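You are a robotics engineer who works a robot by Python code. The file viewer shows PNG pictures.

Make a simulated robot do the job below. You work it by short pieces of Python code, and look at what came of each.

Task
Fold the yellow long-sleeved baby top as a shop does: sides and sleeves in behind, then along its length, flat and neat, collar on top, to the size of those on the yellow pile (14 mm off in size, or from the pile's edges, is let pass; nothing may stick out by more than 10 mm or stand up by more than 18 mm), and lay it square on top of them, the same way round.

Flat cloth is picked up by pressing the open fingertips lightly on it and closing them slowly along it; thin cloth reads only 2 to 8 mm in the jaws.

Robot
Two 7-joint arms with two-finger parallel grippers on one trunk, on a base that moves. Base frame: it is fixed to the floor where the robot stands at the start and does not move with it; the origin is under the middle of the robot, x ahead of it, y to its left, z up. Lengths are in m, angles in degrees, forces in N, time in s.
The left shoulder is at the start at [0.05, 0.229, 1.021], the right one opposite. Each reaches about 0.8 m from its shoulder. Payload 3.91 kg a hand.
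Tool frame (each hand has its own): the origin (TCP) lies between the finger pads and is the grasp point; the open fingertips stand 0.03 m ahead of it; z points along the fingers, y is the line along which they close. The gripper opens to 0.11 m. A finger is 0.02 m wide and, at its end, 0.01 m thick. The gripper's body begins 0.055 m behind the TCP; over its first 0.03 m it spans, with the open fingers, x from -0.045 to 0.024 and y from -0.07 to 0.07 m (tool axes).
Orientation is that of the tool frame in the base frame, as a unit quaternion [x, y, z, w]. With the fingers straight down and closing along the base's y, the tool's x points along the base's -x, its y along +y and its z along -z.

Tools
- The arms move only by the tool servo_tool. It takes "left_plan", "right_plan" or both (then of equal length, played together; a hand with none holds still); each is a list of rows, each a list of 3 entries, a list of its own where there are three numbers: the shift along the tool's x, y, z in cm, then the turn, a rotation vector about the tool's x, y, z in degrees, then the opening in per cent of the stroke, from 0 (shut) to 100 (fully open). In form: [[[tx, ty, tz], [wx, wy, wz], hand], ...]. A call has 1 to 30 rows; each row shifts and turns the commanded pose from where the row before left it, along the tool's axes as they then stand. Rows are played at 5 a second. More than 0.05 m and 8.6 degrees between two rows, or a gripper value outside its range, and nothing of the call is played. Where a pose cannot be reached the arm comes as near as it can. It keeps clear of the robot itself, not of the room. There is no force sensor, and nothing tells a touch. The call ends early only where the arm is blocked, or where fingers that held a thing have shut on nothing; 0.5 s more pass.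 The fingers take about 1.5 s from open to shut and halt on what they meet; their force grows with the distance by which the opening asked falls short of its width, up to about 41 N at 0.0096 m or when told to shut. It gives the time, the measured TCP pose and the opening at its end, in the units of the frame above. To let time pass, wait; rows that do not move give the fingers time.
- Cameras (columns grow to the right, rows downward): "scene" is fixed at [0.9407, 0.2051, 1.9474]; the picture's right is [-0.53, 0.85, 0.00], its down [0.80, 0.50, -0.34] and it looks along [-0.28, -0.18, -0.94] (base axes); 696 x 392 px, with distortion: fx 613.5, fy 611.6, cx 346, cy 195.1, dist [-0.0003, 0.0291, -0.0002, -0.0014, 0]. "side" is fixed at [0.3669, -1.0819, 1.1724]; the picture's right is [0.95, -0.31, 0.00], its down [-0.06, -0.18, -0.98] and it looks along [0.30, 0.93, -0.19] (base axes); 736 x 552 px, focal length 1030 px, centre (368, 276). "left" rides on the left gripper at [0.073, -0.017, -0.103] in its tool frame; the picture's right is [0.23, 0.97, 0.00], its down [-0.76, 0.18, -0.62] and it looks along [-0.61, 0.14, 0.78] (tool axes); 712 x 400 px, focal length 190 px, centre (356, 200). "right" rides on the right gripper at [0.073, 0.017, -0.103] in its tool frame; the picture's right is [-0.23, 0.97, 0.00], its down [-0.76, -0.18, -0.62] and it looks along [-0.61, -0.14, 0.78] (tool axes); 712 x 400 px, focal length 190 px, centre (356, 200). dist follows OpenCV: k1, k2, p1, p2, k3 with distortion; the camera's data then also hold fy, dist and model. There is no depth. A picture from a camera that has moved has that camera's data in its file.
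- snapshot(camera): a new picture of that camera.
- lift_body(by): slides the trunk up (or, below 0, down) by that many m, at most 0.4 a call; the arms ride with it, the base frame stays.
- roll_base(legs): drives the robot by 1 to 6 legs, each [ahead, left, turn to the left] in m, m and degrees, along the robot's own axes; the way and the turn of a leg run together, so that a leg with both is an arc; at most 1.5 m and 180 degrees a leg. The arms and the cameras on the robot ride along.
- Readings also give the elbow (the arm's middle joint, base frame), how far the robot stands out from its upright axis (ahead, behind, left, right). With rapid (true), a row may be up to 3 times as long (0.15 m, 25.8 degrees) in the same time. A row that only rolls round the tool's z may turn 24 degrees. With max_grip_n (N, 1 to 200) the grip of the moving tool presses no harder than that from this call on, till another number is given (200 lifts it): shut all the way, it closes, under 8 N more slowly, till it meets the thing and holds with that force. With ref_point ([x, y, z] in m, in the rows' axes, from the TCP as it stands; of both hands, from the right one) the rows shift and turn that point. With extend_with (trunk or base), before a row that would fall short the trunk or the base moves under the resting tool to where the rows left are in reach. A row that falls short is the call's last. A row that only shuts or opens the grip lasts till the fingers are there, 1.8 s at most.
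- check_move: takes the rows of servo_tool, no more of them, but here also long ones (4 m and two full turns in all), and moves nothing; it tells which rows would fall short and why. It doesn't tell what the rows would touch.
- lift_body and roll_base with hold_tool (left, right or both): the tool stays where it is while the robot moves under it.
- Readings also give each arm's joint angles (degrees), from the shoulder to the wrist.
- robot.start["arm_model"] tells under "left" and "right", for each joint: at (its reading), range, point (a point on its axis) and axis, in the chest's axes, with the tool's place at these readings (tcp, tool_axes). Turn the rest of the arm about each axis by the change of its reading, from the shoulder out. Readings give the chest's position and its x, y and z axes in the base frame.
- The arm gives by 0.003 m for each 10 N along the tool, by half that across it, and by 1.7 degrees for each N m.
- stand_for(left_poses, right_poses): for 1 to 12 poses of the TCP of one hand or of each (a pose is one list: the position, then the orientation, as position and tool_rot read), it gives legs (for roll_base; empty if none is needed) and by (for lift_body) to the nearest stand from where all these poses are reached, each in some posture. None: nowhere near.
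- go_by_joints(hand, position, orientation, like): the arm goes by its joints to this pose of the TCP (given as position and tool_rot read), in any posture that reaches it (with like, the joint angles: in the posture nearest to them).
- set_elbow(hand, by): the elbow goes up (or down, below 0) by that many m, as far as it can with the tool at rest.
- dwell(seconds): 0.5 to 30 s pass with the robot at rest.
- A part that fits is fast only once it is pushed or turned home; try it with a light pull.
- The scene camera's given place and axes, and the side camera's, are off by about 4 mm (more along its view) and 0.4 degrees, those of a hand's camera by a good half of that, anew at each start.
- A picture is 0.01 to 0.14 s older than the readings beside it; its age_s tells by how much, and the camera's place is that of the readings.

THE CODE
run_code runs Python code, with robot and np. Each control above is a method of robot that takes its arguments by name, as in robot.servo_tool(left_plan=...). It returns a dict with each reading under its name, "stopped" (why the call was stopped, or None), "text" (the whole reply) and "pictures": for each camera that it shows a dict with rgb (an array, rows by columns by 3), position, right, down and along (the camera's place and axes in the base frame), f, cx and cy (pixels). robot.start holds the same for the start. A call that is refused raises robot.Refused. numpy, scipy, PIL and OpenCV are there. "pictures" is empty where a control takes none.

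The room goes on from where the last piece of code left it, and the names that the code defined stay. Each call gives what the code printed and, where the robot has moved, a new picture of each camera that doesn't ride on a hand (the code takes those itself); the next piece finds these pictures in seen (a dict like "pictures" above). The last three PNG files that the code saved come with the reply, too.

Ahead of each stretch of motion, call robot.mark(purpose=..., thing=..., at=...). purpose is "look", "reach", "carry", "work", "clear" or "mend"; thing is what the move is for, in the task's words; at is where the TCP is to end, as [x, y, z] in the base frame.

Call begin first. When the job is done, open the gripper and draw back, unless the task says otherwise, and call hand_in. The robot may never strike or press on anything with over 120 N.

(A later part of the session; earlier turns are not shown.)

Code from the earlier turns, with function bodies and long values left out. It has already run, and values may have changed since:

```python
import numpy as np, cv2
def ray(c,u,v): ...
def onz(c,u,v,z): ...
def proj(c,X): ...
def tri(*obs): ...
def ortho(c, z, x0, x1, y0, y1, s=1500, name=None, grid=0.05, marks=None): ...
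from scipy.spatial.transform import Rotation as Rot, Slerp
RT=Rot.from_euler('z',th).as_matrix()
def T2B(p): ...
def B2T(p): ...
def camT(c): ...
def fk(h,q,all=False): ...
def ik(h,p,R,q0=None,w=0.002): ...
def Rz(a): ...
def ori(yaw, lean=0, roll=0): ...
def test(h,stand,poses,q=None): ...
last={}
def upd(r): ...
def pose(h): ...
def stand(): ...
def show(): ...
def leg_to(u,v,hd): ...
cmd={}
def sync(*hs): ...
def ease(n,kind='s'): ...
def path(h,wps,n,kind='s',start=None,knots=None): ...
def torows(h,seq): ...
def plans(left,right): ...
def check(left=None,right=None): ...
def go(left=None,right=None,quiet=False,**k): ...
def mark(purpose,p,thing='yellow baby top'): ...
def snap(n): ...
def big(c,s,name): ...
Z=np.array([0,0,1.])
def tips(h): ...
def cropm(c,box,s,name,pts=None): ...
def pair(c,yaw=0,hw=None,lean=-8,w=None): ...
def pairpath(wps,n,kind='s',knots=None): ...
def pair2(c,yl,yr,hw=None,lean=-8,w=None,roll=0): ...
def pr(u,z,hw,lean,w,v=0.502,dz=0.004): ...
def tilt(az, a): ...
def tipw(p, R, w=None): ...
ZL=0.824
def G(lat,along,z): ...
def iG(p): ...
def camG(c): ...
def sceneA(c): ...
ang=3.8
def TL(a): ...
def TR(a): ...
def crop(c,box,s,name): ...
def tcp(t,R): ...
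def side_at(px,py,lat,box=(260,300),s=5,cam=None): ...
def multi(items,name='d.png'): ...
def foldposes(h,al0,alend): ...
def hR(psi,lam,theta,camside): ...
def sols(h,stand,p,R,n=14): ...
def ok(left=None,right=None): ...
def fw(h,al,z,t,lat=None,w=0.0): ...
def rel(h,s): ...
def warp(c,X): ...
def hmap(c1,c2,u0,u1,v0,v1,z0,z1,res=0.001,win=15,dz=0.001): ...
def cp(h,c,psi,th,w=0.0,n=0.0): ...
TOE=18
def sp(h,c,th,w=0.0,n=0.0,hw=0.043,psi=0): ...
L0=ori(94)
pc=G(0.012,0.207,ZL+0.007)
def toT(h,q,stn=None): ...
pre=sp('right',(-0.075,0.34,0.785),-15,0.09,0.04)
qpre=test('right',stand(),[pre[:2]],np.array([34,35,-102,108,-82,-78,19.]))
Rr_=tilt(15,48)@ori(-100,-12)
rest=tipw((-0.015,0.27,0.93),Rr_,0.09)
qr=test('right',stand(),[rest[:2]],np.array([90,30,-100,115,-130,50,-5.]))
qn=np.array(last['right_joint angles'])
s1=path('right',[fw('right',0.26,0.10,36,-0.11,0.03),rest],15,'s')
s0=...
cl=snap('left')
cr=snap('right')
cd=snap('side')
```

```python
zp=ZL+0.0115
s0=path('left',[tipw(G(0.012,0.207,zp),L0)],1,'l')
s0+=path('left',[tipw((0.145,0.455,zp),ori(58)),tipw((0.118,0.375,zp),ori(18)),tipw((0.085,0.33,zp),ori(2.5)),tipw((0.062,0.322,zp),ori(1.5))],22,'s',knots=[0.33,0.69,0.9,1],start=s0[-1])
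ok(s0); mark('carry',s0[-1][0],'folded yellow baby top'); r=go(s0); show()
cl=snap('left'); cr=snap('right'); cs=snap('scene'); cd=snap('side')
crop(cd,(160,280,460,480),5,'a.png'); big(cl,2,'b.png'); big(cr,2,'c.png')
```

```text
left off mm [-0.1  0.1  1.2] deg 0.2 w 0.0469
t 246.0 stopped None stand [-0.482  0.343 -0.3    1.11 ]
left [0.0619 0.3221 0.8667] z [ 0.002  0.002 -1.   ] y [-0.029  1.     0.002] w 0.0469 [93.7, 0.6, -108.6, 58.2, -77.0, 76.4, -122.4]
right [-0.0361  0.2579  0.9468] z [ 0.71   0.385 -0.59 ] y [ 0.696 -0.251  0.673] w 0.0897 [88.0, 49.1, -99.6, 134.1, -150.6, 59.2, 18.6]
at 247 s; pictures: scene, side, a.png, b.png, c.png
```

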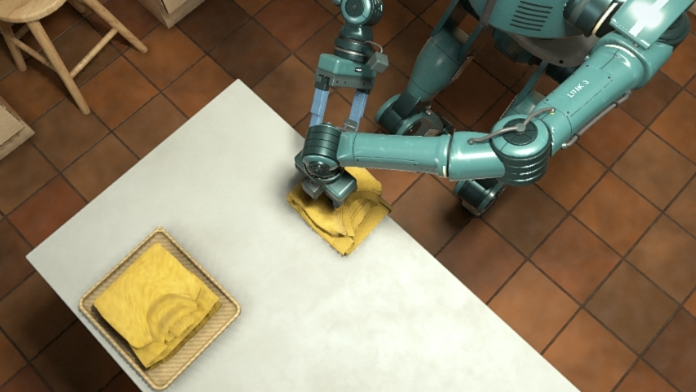

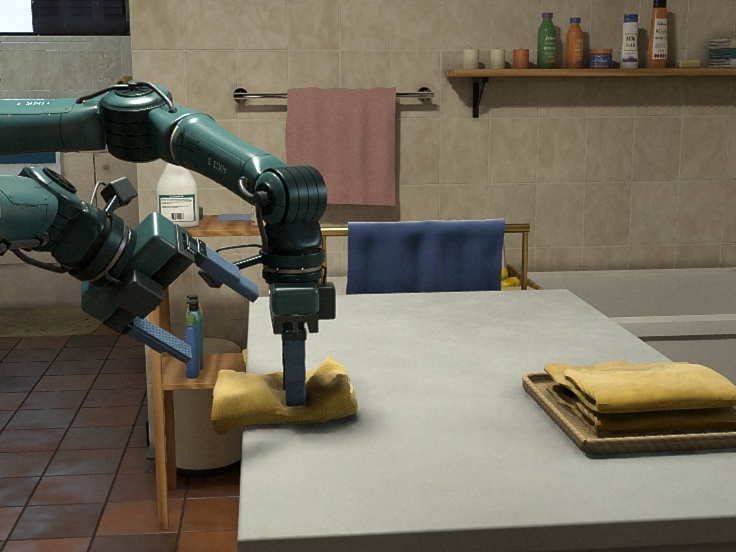

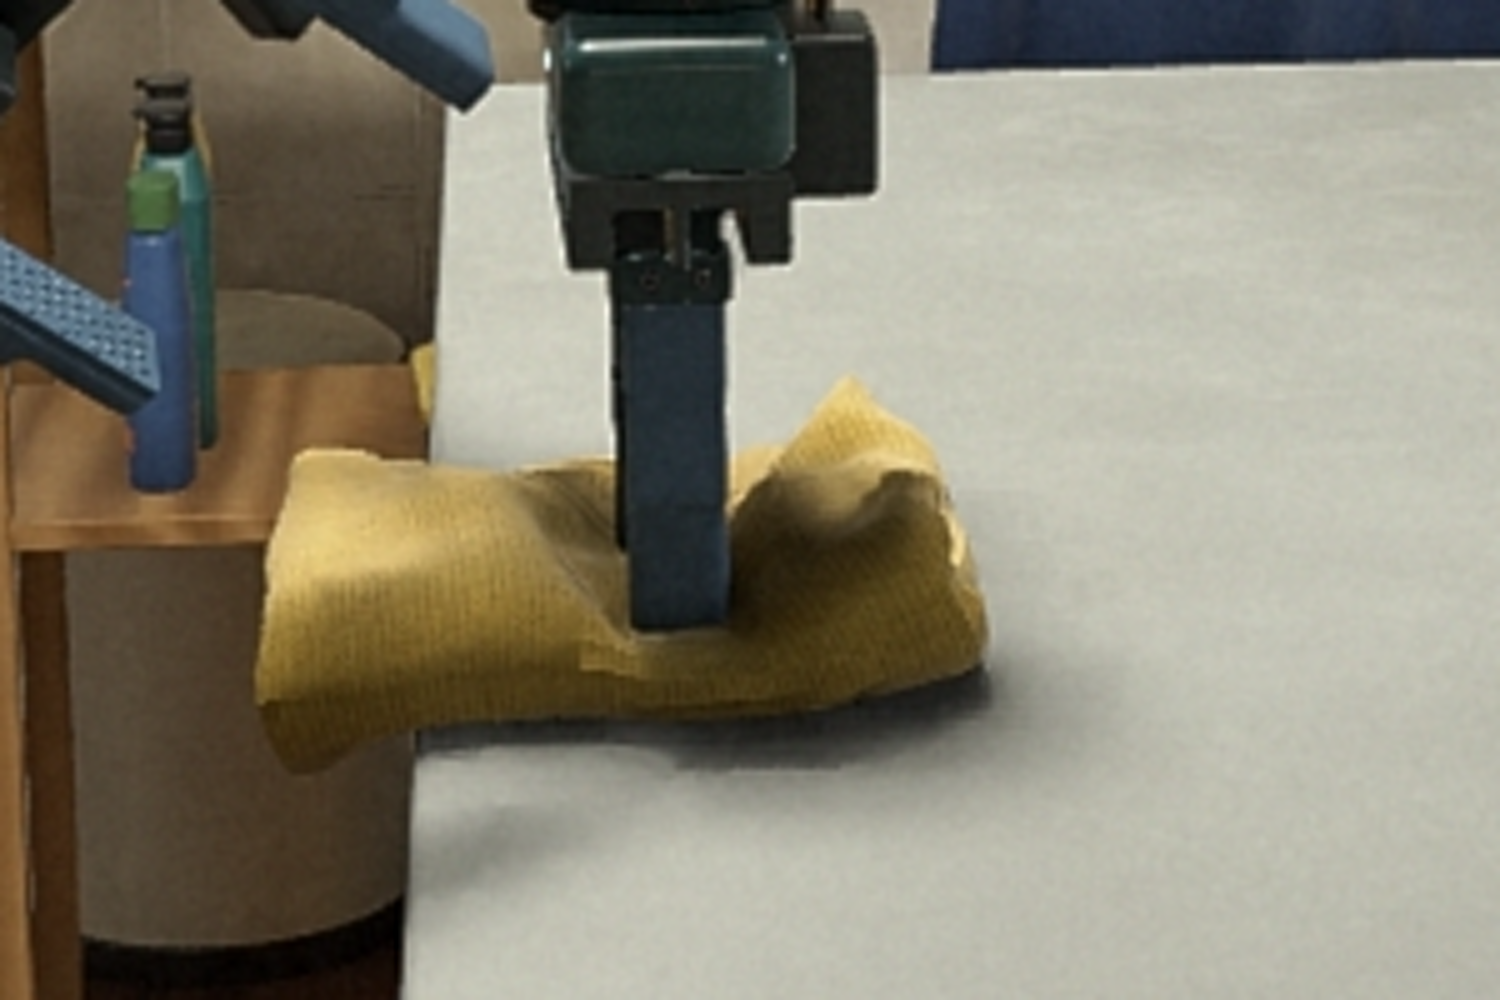

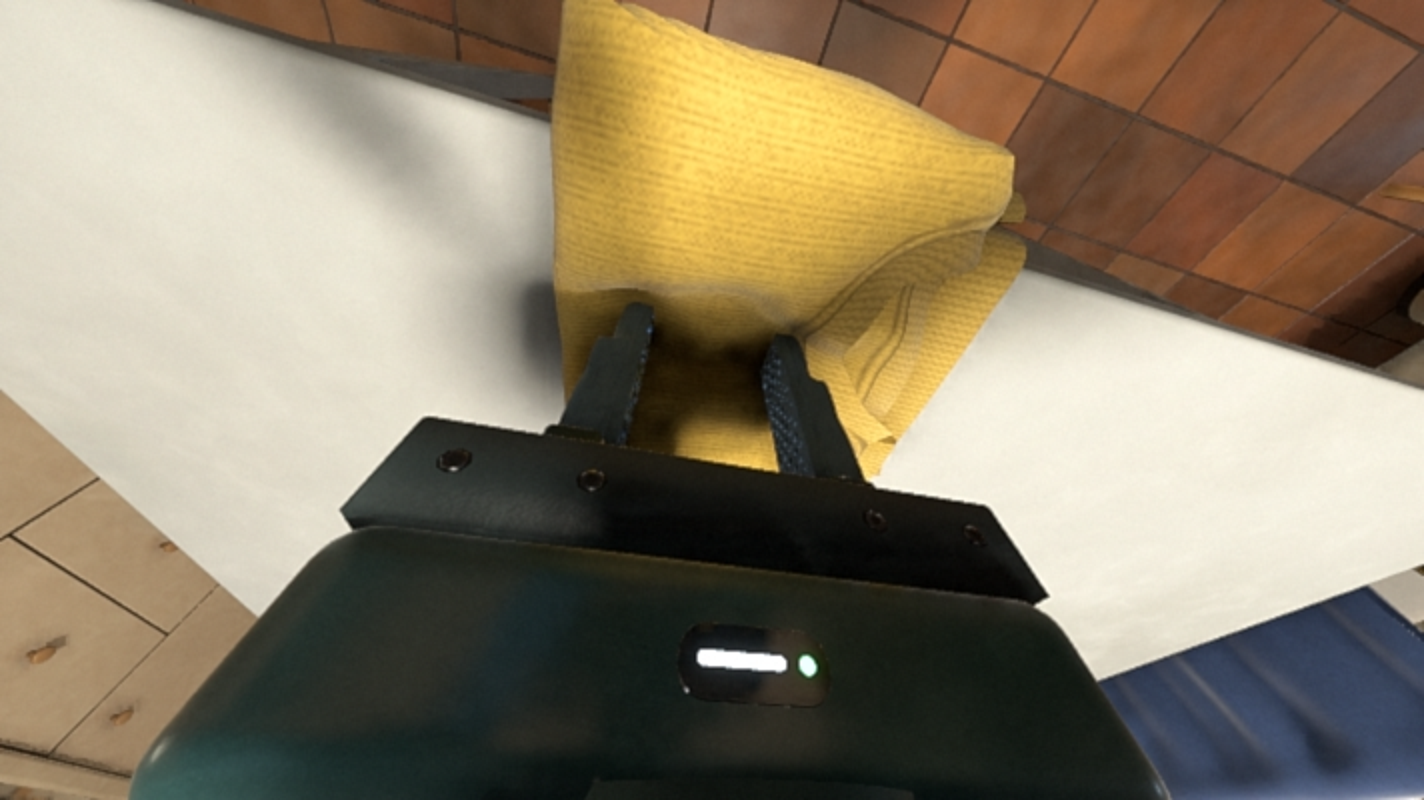

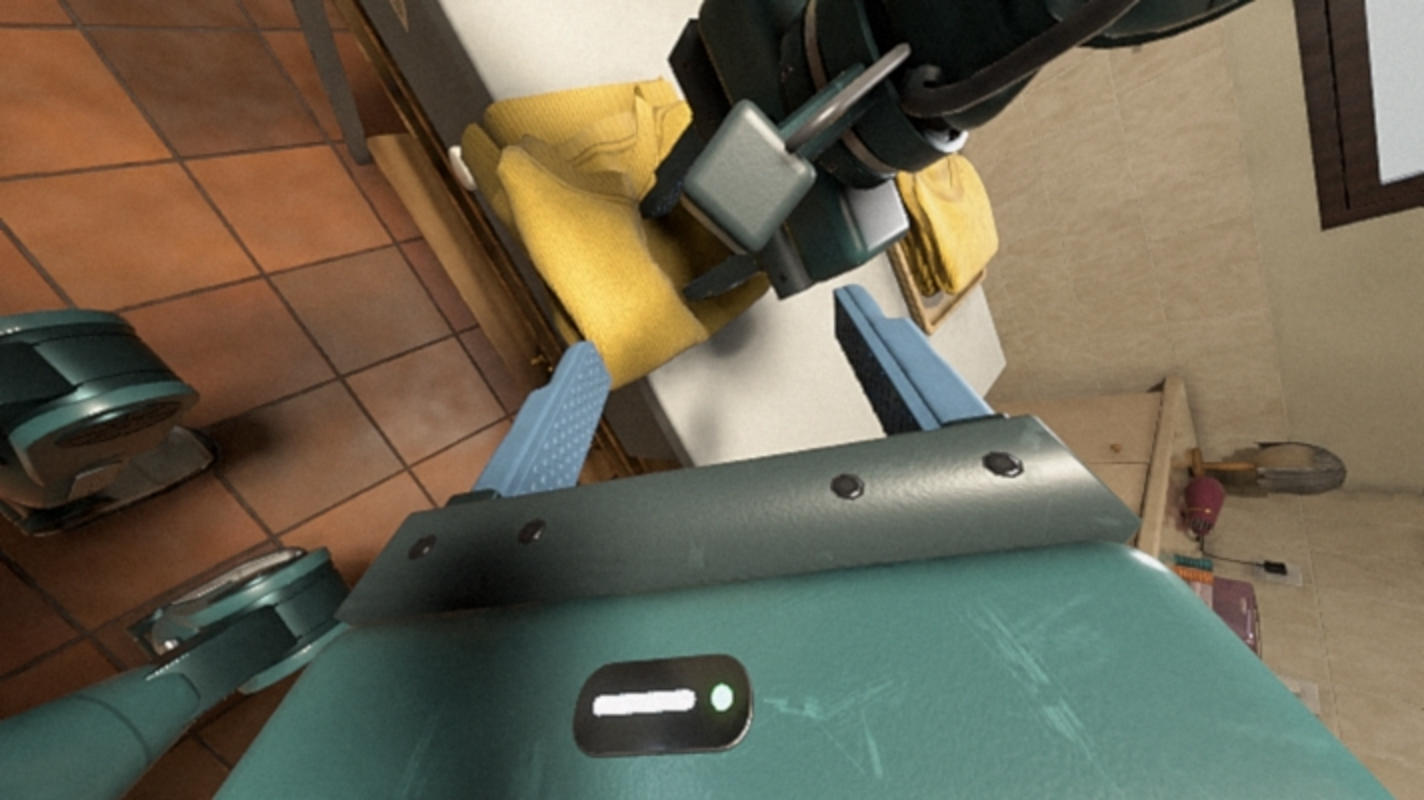

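```python
def handpts(p,R,w,h):
    P=[]
    for sy in(-1,1):
        for z in np.linspace(-0.055,0.03,6):
            for x in(-0.01,0.01):
                for t in(0,0.014): P.append([x,sy*(w/2+t),z])
    for x in np.linspace(-0.045,0.028,4):
        for y in np.linspace(-0.07,0.07,7):
            for z in(-0.055,-0.08,-0.11): P.append([x,y,z])
    for y in(-0.025,0,0.025):
        for z in(-0.07,-0.115): P.append([-0.062,y,z])
    yc=-0.017 if h=='left' else 0.017
    for dx in(-0.018,0,0.022):
        for dy in(-0.02,0,0.02):
            for dz in(-0.022,0,0.018): P.append([0.076+dx,yc+dy,-0.108+dz])
    return p+np.array(P)@R.T
from scipy.spatial.distance import cdist
PL=handpts(*pose('left'),0.047,'left'); qn=np.array(last['right_joint angles'])
for t in np.linspace(0,1,11):
    p,R=toT('right',qn+(qpre-qn)*t); P=handpts(p,R,0.09,'right'); print(round(t,1),'to left hand %.3f'%cdist(P,PL).min(),'max u below z.88: %.3f'%(P[P[:,2]<0.88][:,0].max() if (P[:,2]<0.88).any() else -9))
ortho(cl,0.824,-0.08,0.12,0.22,0.48,4000,'a.png',grid=0.02)
ortho(sceneA(cs),0.835,-0.08,0.16,0.22,0.48,4000,'b.png',grid=0.02)
```

```text
0.0 to left hand 0.015 max u below z.88: -9.000
0.1 to left hand 0.002 max u below z.88: -0.095
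0.2 to left hand 0.025 max u below z.88: -0.043
0.3 to left hand 0.048 max u below z.88: -0.076
0.4 to left hand 0.067 max u below z.88: -0.098
0.5 to left hand 0.061 max u below z.88: -0.106
0.6 to left hand 0.057 max u below z.88: -0.100
0.7 to left hand 0.077 max u below z.88: -0.087
0.8 to left hand 0.106 max u below z.88: -0.071
0.9 to left hand 0.080 max u below z.88: -0.062
1.0 to left hand 0.096 max u below z.88: -0.067
at 247 s; pictures: a.png, b.png
```

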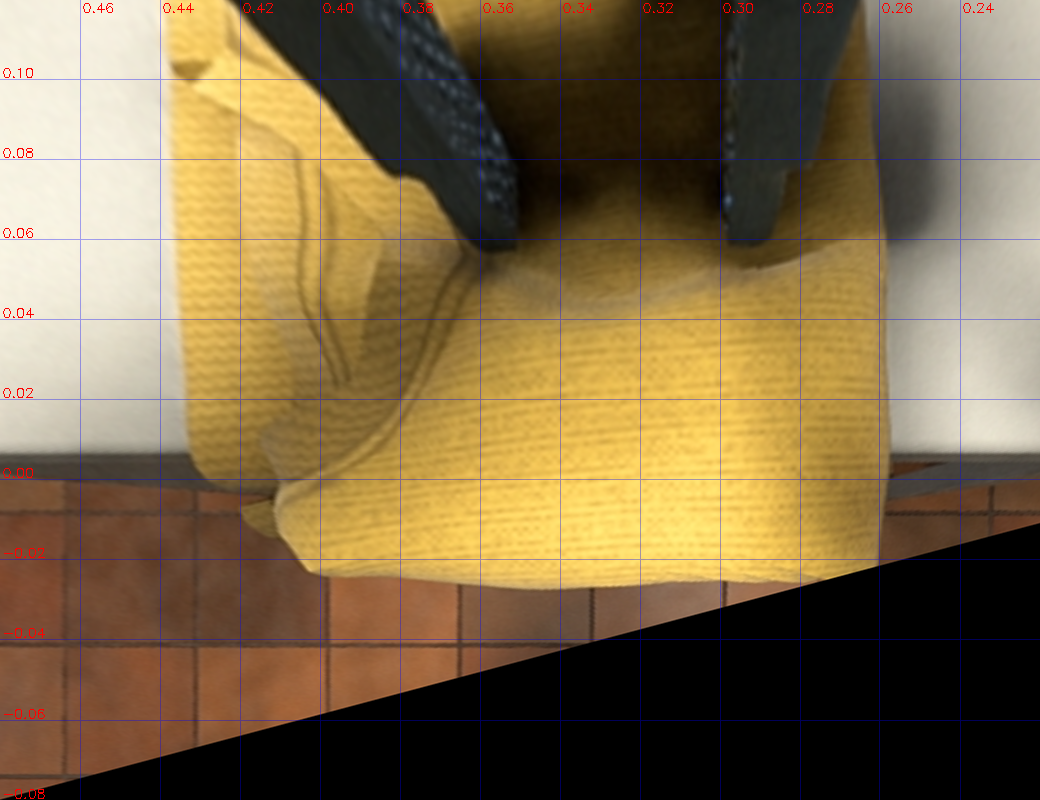

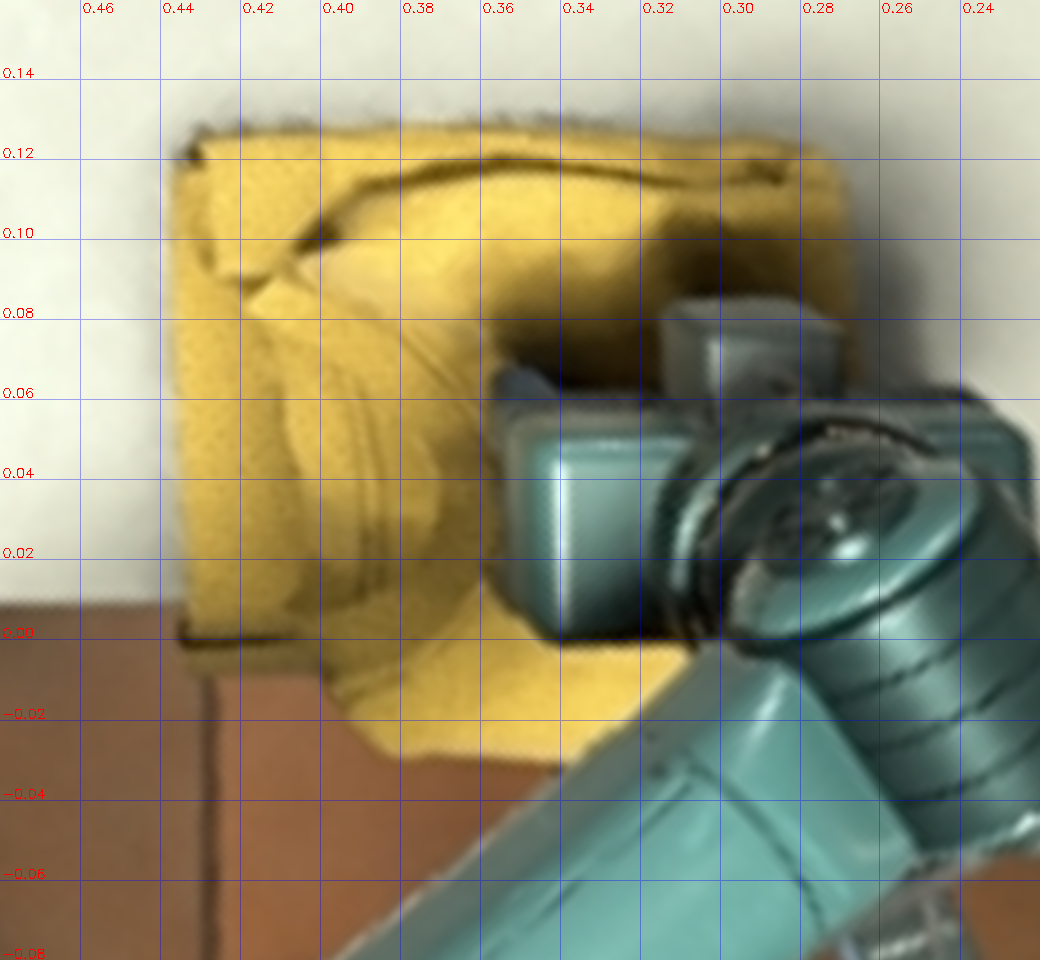

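```python
mid=tipw((-0.065,0.265,0.865),tilt(30,38)@ori(-104,-12),0.09)
qm=test('right',stand(),[mid[:2]],qn)
def sp2(h,u,v,zlow,th,w,psi=0):
    """pose by the lower pad's tip (u,v,zlow)"""
    sg=1 if h=='left' else -1
    R=hR(psi,-sg*TOE,th,sg); l=Rz(psi)@np.array([0,1.,0]); nn=Rot.from_rotvec(l*np.radians(th)).as_matrix()@Z
    return (np.array([u,v,zlow])+nn*w/2-0.03*R[:,2],R,w)
pre=sp2('right',-0.06,0.273,0.785,-12,0.09)
qpre=test('right',stand(),[pre[:2]],qpre)
for t in np.linspace(0,1,11):
    p,R=toT('right',qm+(qpre-qm)*t); P=handpts(p,R,0.09,'right'); print(round(t,1),np.round(p,3),'to left hand %.3f'%cdist(P,PL).min(),'max u below z.88: %.3f'%(P[P[:,2]<0.88][:,0].max() if (P[:,2]<0.88).any() else -9))
s1=path('right',[mid],5,'s'); check(None,s1)
```

```text
right [-0.081  0.25   0.885] [  81.   55. -103.  135. -148.   48.   22.] err 0.0000 0.0 elb [ 0.24 -0.47 -0.04]
right [-0.097  0.264  0.823] [  36.   40. -101.  112.  -78.  -76.   20.] err 0.0000 0.0 elb [ 0.19 -0.41 -0.21]
0.0 [-0.081  0.25   0.885] to left hand 0.057 max u below z.88: -0.027
0.1 [-0.113  0.286  0.867] to left hand 0.050 max u below z.88: -0.047
0.2 [-0.141  0.317  0.862] to left hand 0.063 max u below z.88: -0.076
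0.3 [-0.161  0.342  0.868] to left hand 0.074 max u below z.88: -0.098
0.4 [-0.17   0.359  0.879] to left hand 0.068 max u below z.88: -0.110
0.5 [-0.167  0.367  0.891] to left hand 0.063 max u below z.88: -0.105
0.6 [-0.154  0.365  0.897] to left hand 0.073 max u below z.88: -0.098
0.7 [-0.135  0.352  0.895] to left hand 0.099 max u below z.88: -0.082
0.8 [-0.116  0.33   0.881] to left hand 0.081 max u below z.88: -0.065
0.9 [-0.102  0.3    0.856] to left hand 0.066 max u below z.88: -0.053
1.0 [-0.097  0.264  0.823] to left hand 0.084 max u below z.88: -0.054
right_plan 5 max step cm 2.0 deg 4.2
every row is in reach
at 251 s; pictures: scene, side
```

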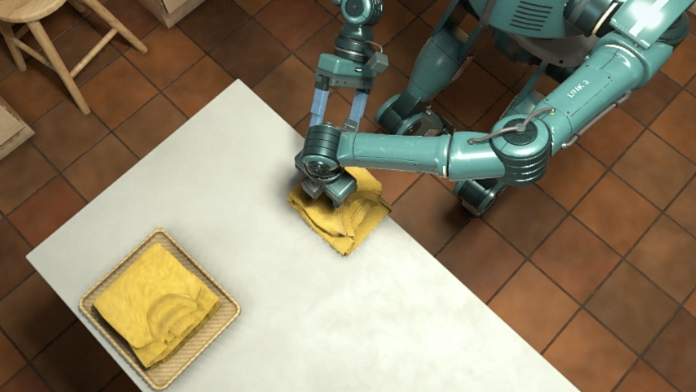

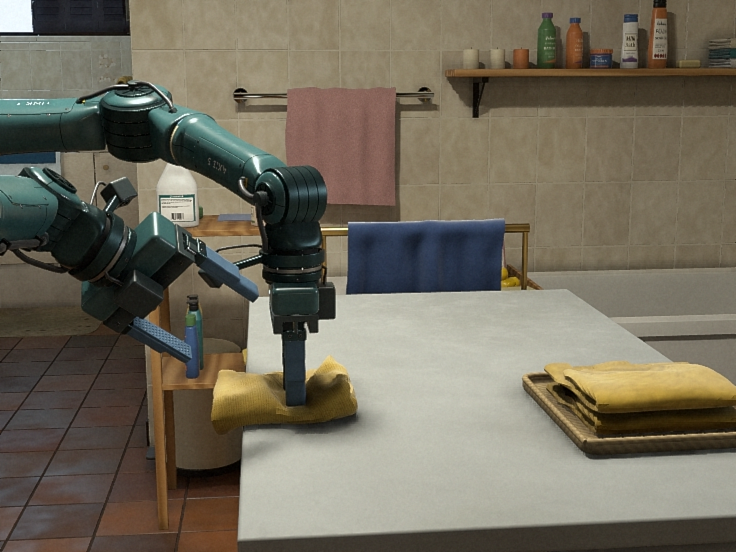

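```python
def gbj(h,P,like):
    r=upd(robot.go_by_joints(hand=h,position=T2B(P[0]).tolist(),orientation=Rot.from_matrix(RT@P[1]).as_quat().tolist(),like=[float(x) for x in like]))
    p,R=pose(h); print(h,'off',np.round((p-P[0])*1000,1),r['stopped']); cmd[h]=(p,R,cmd[h][2]); return r
mark('reach',sp2('right',-0.002,0.292,0.818,0,0.012)[0],'folded yellow baby top')
r=go(None,s1); r=gbj('right',pre,qpre); show()
cl=snap('left'); cr=snap('right'); cs=snap('scene'); cd=snap('side')
crop(cd,(100,280,400,480),5,'a.png'); big(cl,2,'b.png'); big(cr,2,'c.png')
```

```text
right off mm [ 0.3  0.2 -0.3] deg 0.2 w 0.0897
Traceback (most recent call last):
  File "code105", line 5, in <module>
    r=go(None,s1); r=gbj('right',pre,qpre); show()
                     ~~~^^^^^^^^^^^^^^^^^^
  File "code105", line 2, in gbj
    r=upd(robot.go_by_joints(hand=h,position=T2B(P[0]).tolist(),orientation=Rot.from_matrix(RT@P[1]).as_quat().tolist(),like=[float(x) for x in like]))
          ~~~~~~~~~~~~~~~~~~^^^^^^^^^^^^^^^^^^^^^^^^^^^^^^^^^^^^^^^^^^^^^^^^^^^^^^^^^^^^^^^^^^^^^^^^^^^^^^^^^^^^^^^^^^^^^^^^^^^^^^^^^^^^^^^^^^^^^^^^^^
Refused: it found no way there; nothing moved
at 253 s; pictures: scene, side
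```

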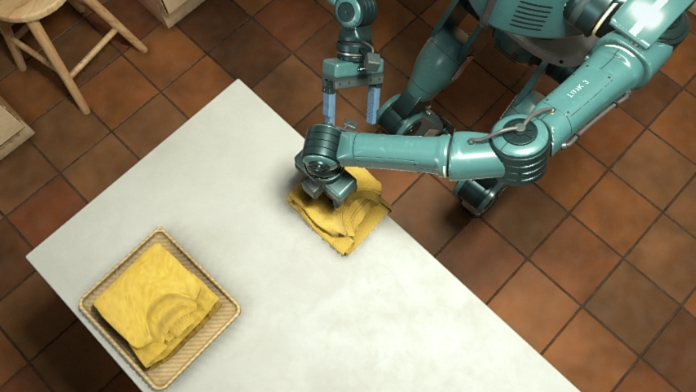

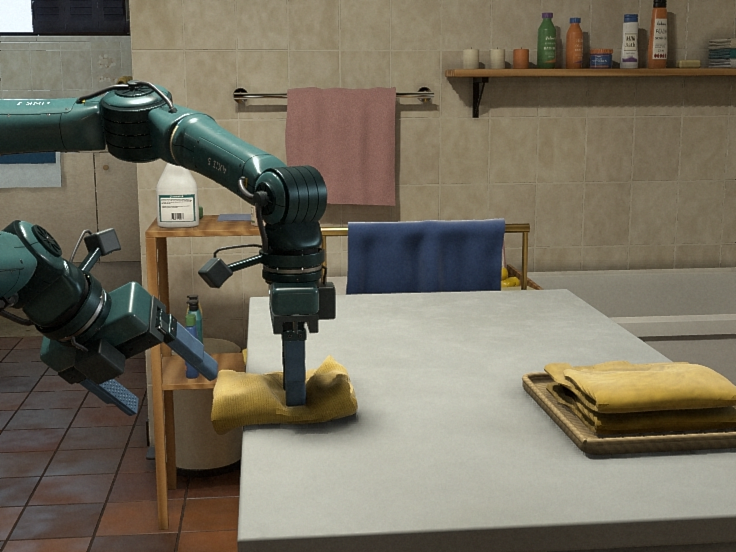

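```python
qn=np.array(last['right_joint angles']); print(qn)
def jpath(h,q0,q1,n,w,kind='s'):
    ts=np.clip(ease(n,kind),0,1); P=[toT(h,q0+(q1-q0)*t) for t in ts]
    p0,R0_=toT(h,q0); dp=cmd[h][0]-p0
    return [(p+dp*(1-t),R,w) for (p,R),t in zip(P,ts)]
sj=jpath('right',qn,qpre,22,0.09,'l')
check(None,sj)
tail=[sp2('right',-0.002,0.292,0.818,0,0.012),sp2('right',0.0,0.292,0.88,20,0.012),sp2('right',0.04,0.292,0.96,40,0.012),sp2('right',0.10,0.292,1.0,45,0.012),sp2('right',0.20,0.292,1.0,45,0.012),sp2('right',0.19,0.292,0.89,14,0.012)]
check(None,sj+tail)
```

```text
[  79.1   55.1 -100.9  135.5 -147.9   48.9   21.2]
right_plan 22 max step cm 2.5 deg 7.3
every row is in reach
right_plan 28 max step cm 12.3 deg 31.0
right hand would fall short: row 25, 26, 27, 28 (row 25: the arm would meet the other arm; short by 0.034 m and 7.0 degrees; the last pose is in reach with the trunk moved by -0.05 m; with extend_with the robot looks for a place from which the rows are in reach)
at 258 s; pictures: scene, side
```

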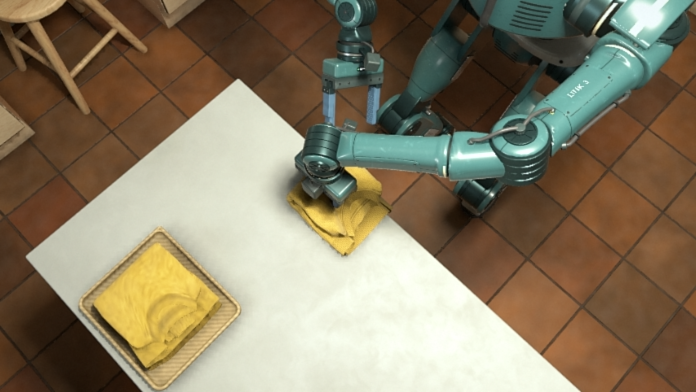

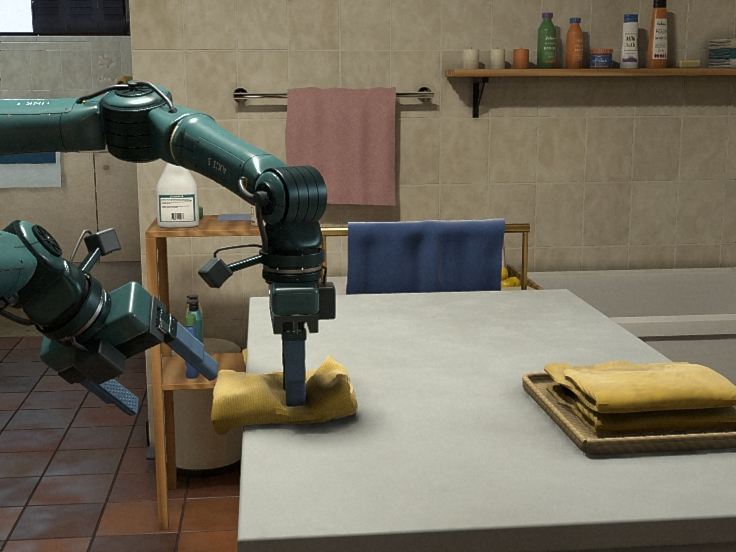

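```python
tail=[sp2('right',-0.002,0.292,0.818,0,0.012),sp2('right',-0.002,0.15,0.818,0,0.012),sp2('right',0.0,0.15,0.88,20,0.012),sp2('right',0.04,0.15,0.96,40,0.012),sp2('right',0.10,0.15,1.0,55,0.012),sp2('right',0.10,0.15,1.05,70,0.012)]
check(None,sj+tail)
q=test('right',stand(),[t[:2] for t in tail],qpre)
# the other wrist posture, for comparison
q=test('right',stand(),[t[:2] for t in tail],qpre*[1,1,1,1,1,-1,1]+[0,0,0,0,180,0,-180])
```

```text
right_plan 28 max step cm 14.2 deg 20.0
every row is in reach
right [-0.031  0.283  0.824] [ 43.  37. -96. 111. -56. -66.  17.] err 0.0000 0.0 elb [ 0.23 -0.4  -0.19]
right [-0.031  0.141  0.824] [ 44.  61. -98. 115. -68. -56.  37.] err 0.0000 0.0 elb [ 0.17 -0.49 -0.12]
right [-0.025  0.141  0.895] [ 66.  70. -99. 132. -19. -45.  12.] err 0.0000 0.0 elb [ 0.16 -0.51 -0.05]
right [0.022 0.141 0.983] [ 90.  66. -92. 125.  51. -48. -25.] err 0.0000 0.0 elb [ 0.19 -0.5  -0.  ]
right [0.089 0.141 1.027] [ 95.  53. -85. 100.  82. -61. -46.] err 0.0000 0.0 elb [ 0.25 -0.46  0.02]
right [0.096 0.141 1.079] [101.  43. -82.  81.  98. -80. -54.] err 0.0000 0.0 elb [ 0.28 -0.43  0.05]
right [-0.031  0.283  0.824] [  43.   37.  -96.  111.  124.   66. -163.] err 0.0000 0.0 elb [ 0.23 -0.4  -0.19]
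right [-0.031  0.141  0.824] [  44.   61.  -98.  115.  112.   56. -143.] err 0.0000 0.0 elb [ 0.17 -0.49 -0.12]
right [-0.025  0.141  0.895] [  67.   70. -101.  132.  161.   45. -167.] err 0.0000 0.0 elb [ 0.16 -0.51 -0.05]
right [0.022 0.141 0.983] [ 122.   61. -144.  121.  161.   19. -133.] err 0.0247 18.1 elb [ 0.2  -0.49  0.07]
right [0.089 0.141 1.027] [ 136.   39. -144.  100.  114.  -29.  -53.] err 0.0000 0.0 elb [ 0.23 -0.41  0.17]
right [0.096 0.141 1.079] [ 133.   35. -133.   81.  133.  -57.  -65.] err 0.0000 0.0 elb [ 0.25 -0.4   0.17]
at 261 s; pictures: scene, side
```

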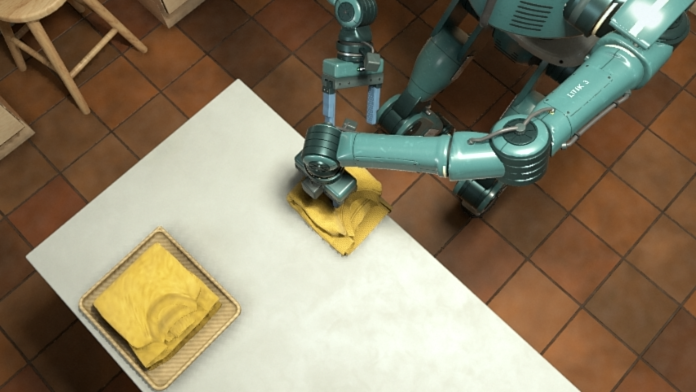

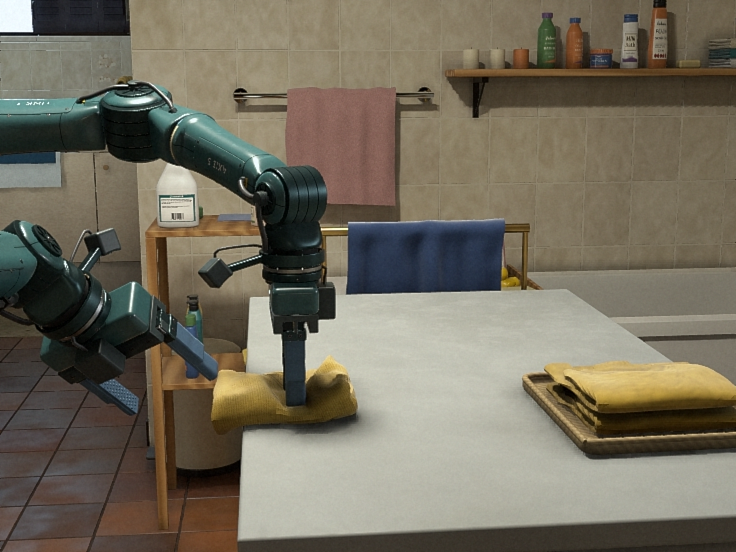

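```python
r=go(None,sj); show()
cl=snap('left'); cr=snap('right'); cs=snap('scene'); cd=snap('side')
crop(cd,(100,280,400,480),5,'a.png'); big(cl,2,'b.png'); big(cr,2,'c.png')
```

```text
right off mm [-0.4 -0.5 -0.3] deg 0.2 w 0.0897
t 266.2 stopped None stand [-0.482  0.343 -0.3    1.106]
left [0.0617 0.3219 0.8668] z [ 0.002  0.002 -1.   ] y [-0.029  1.     0.002] w 0.0469 [94.7, 0.3, -109.8, 58.3, -75.3, 76.0, -122.7]
right [-0.0976  0.2632  0.8229] z [0.93  0.309 0.2  ] y [ 0.21  -0.001 -0.978] w 0.0897 [8.6, 38.3, -69.4, 113.1, -91.0, -54.4, 17.5]
at 267 s; pictures: scene, side, a.png, b.png, c.png
```

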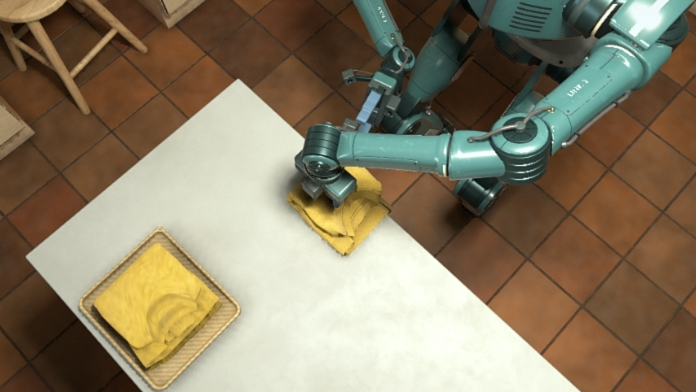

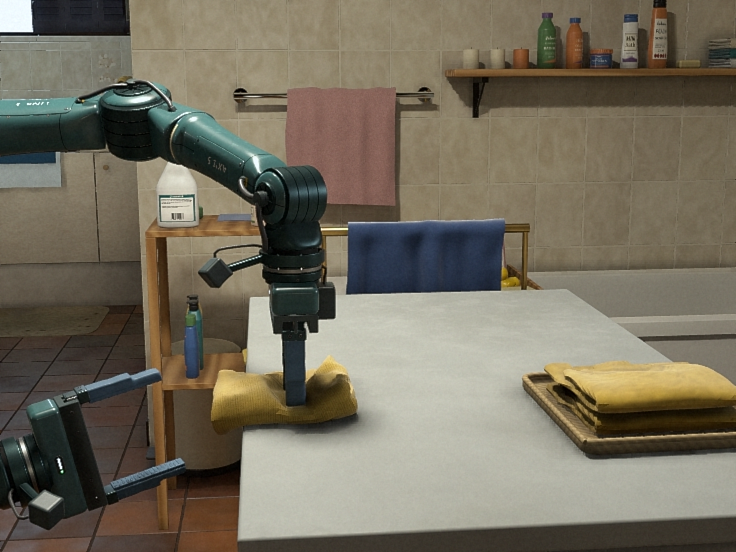

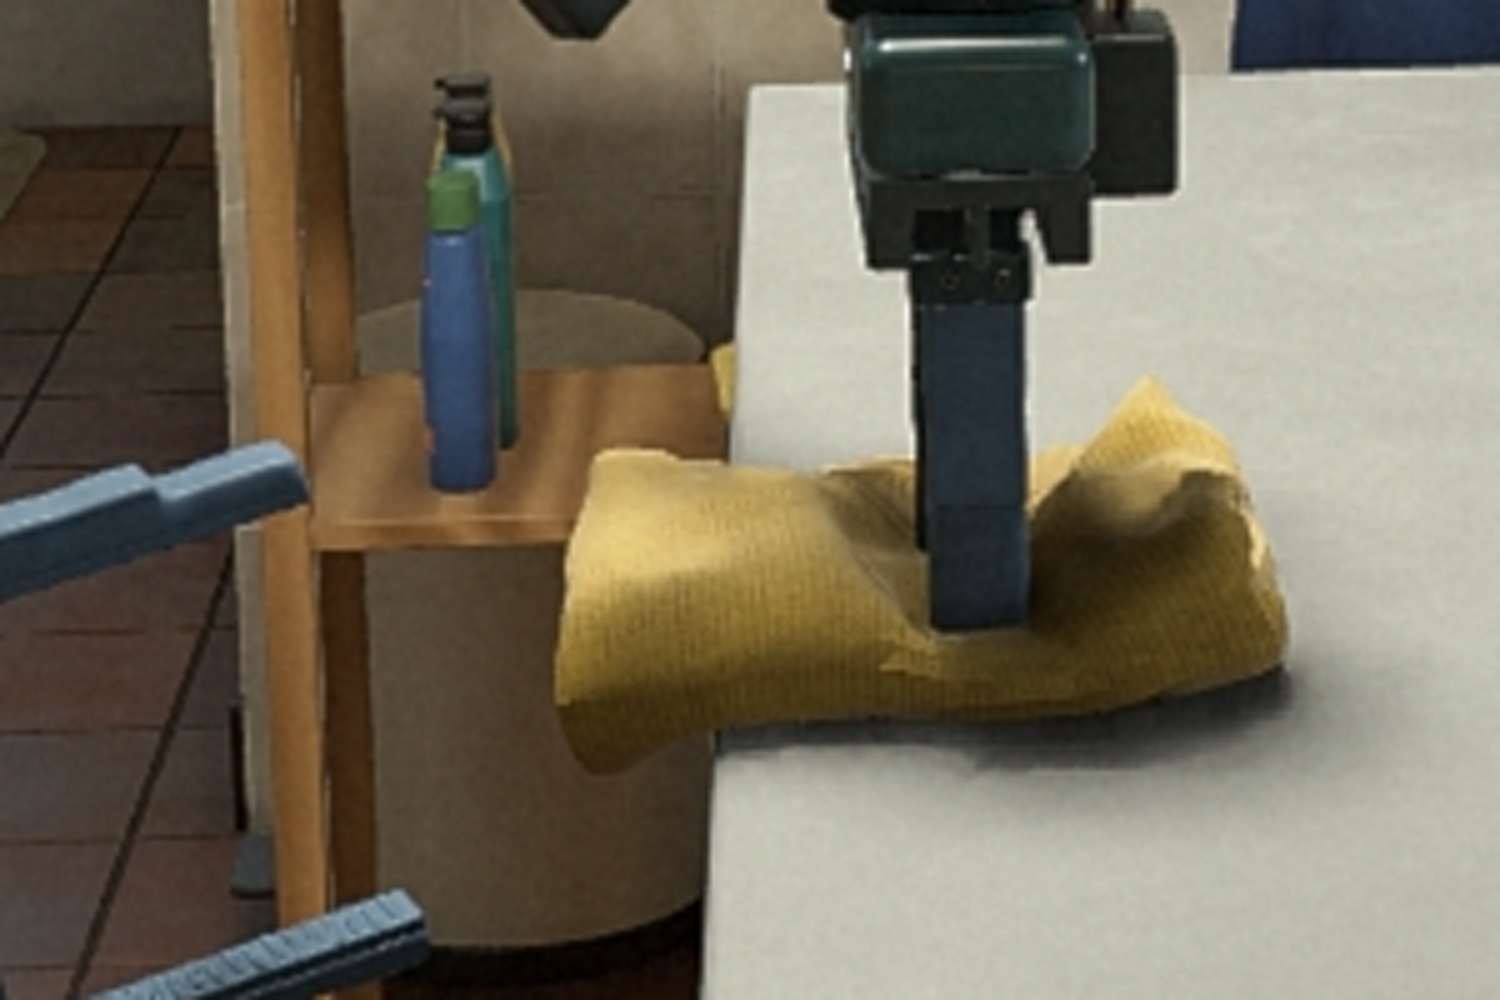

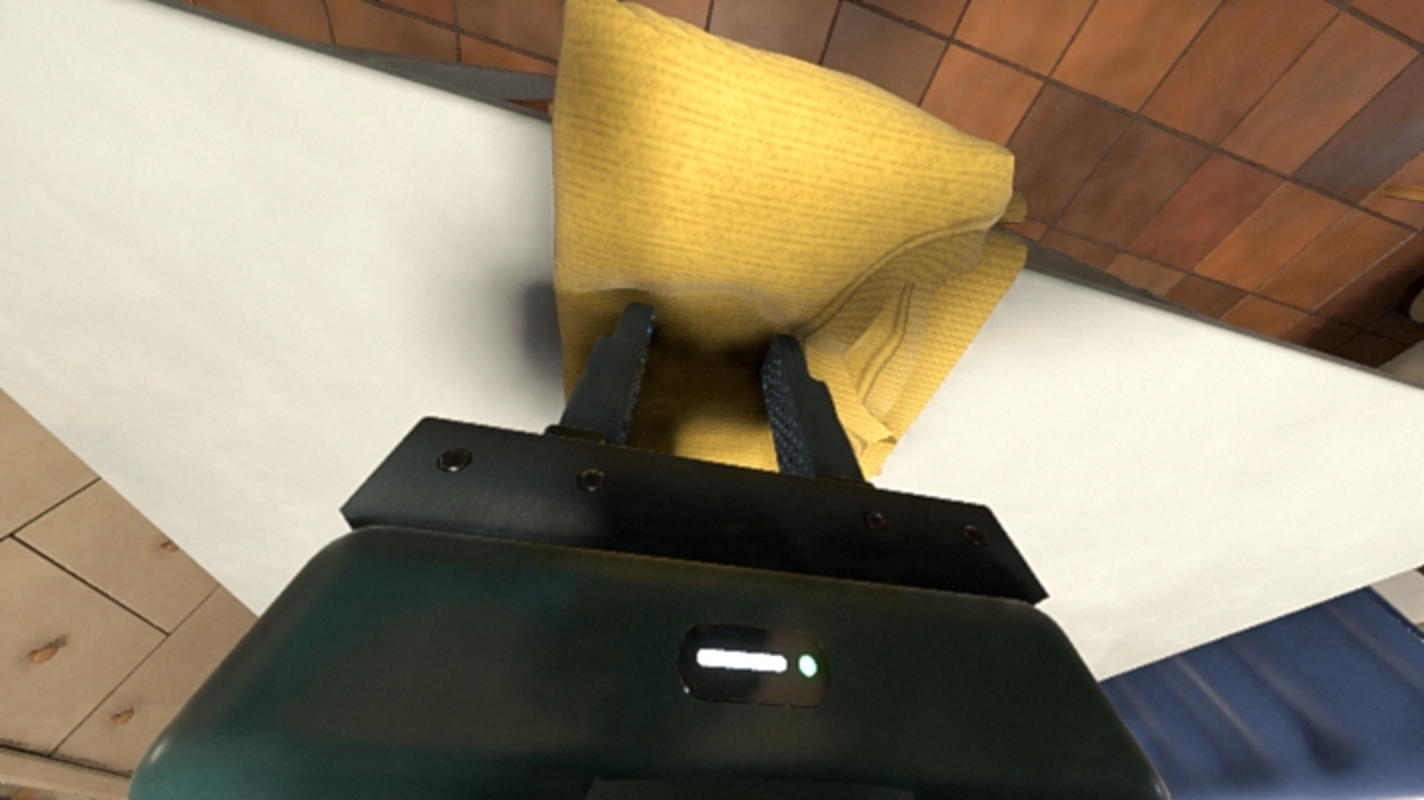

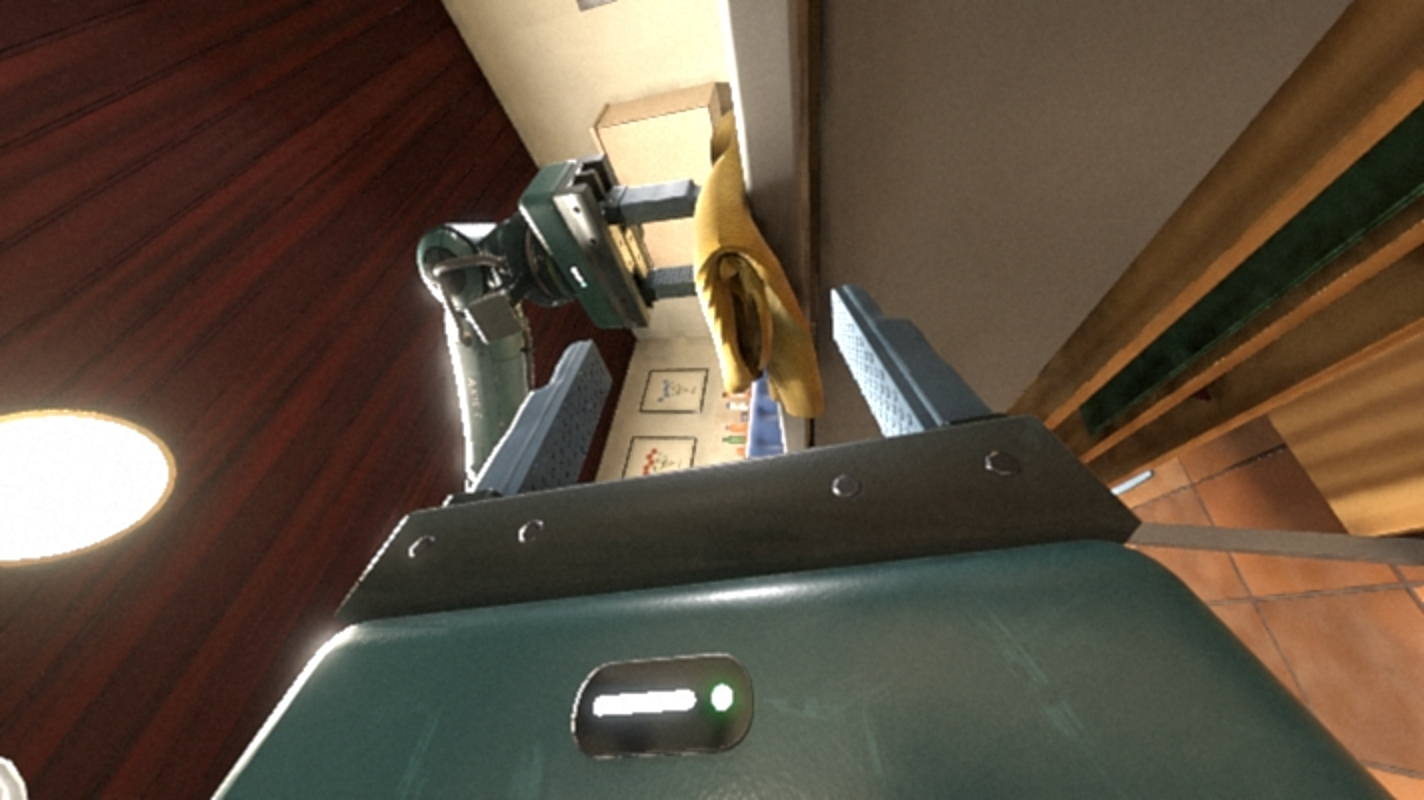

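```python
T_=tips('right'); low=T_[T_[:,2]<0.81]
print(np.round(low,4)); print(np.round(proj(cd,low),1))
cropm(cd,(140,420,280,510),10,'a.png',np.r_[low,[[0,v,0.8176] for v in(0.2,0.25,0.3)],[[0.005,v,0.8176] for v in(0.2,0.25,0.3)]])
```

```text
[[-0.0633  0.2819  0.7844]
 [-0.0573  0.2629  0.7857]
 [-0.0612  0.2819  0.7746]
 [-0.0552  0.2629  0.7759]]
[[184.1 455. ]
 [188.6 460.1]
 [186.4 463.7]
 [191.  469.1]]
at 267 s; pictures: a.png
```

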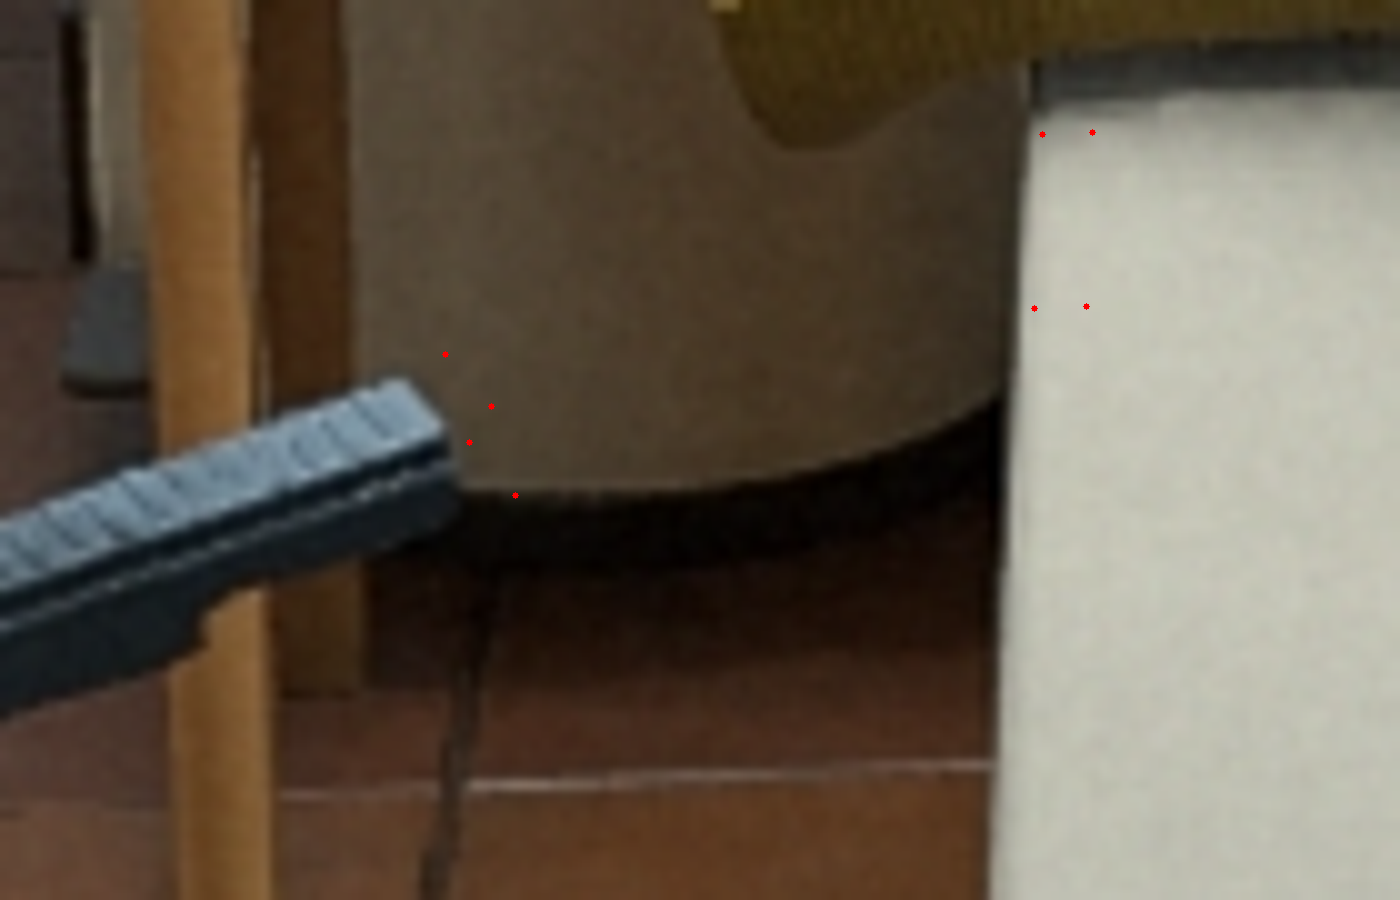

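```python
s1=path('right',[sp2('right',-0.012,0.290,0.792,-10,0.088),sp2('right',-0.005,0.293,0.808,-6,0.075),sp2('right',-0.004,0.293,0.819,0,0.052)],11,'s')
s1+=path('right',[sp2('right',-0.004,0.293,0.8195,0,0.012)],7,'l',start=s1[-1])
s1+=[(s1[-1][0]+Z*0.0002,s1[-1][1],0.006),(s1[-1][0]+Z*0.0004,s1[-1][1],0.0)]
ok(None,s1); r=go(None,s1,max_grip_n=15); show()
cl=snap('left'); cr=snap('right'); cs=snap('scene'); cd=snap('side')
crop(cd,(100,280,400,480),5,'a.png'); big(cl,2,'b.png'); big(cr,2,'c.png')
```

```text
right off mm [-0.7 -0.1  0.5] deg 0.3 w 0.0111
t 275.7 stopped None stand [-0.482  0.343 -0.3    1.106]
left [0.0616 0.3218 0.8668] z [ 0.002  0.002 -1.   ] y [-0.029  1.     0.002] w 0.0469 [94.7, 0.3, -109.8, 58.3, -75.3, 76.0, -122.7]
right [-0.0332  0.2836  0.8264] z [0.95  0.311 0.003] y [ 0.002  0.004 -1.   ] w 0.0111 [14.9, 32.7, -63.1, 112.5, -63.3, -45.7, 1.4]
at 277 s; pictures: scene, side, a.png, b.png, c.png
```

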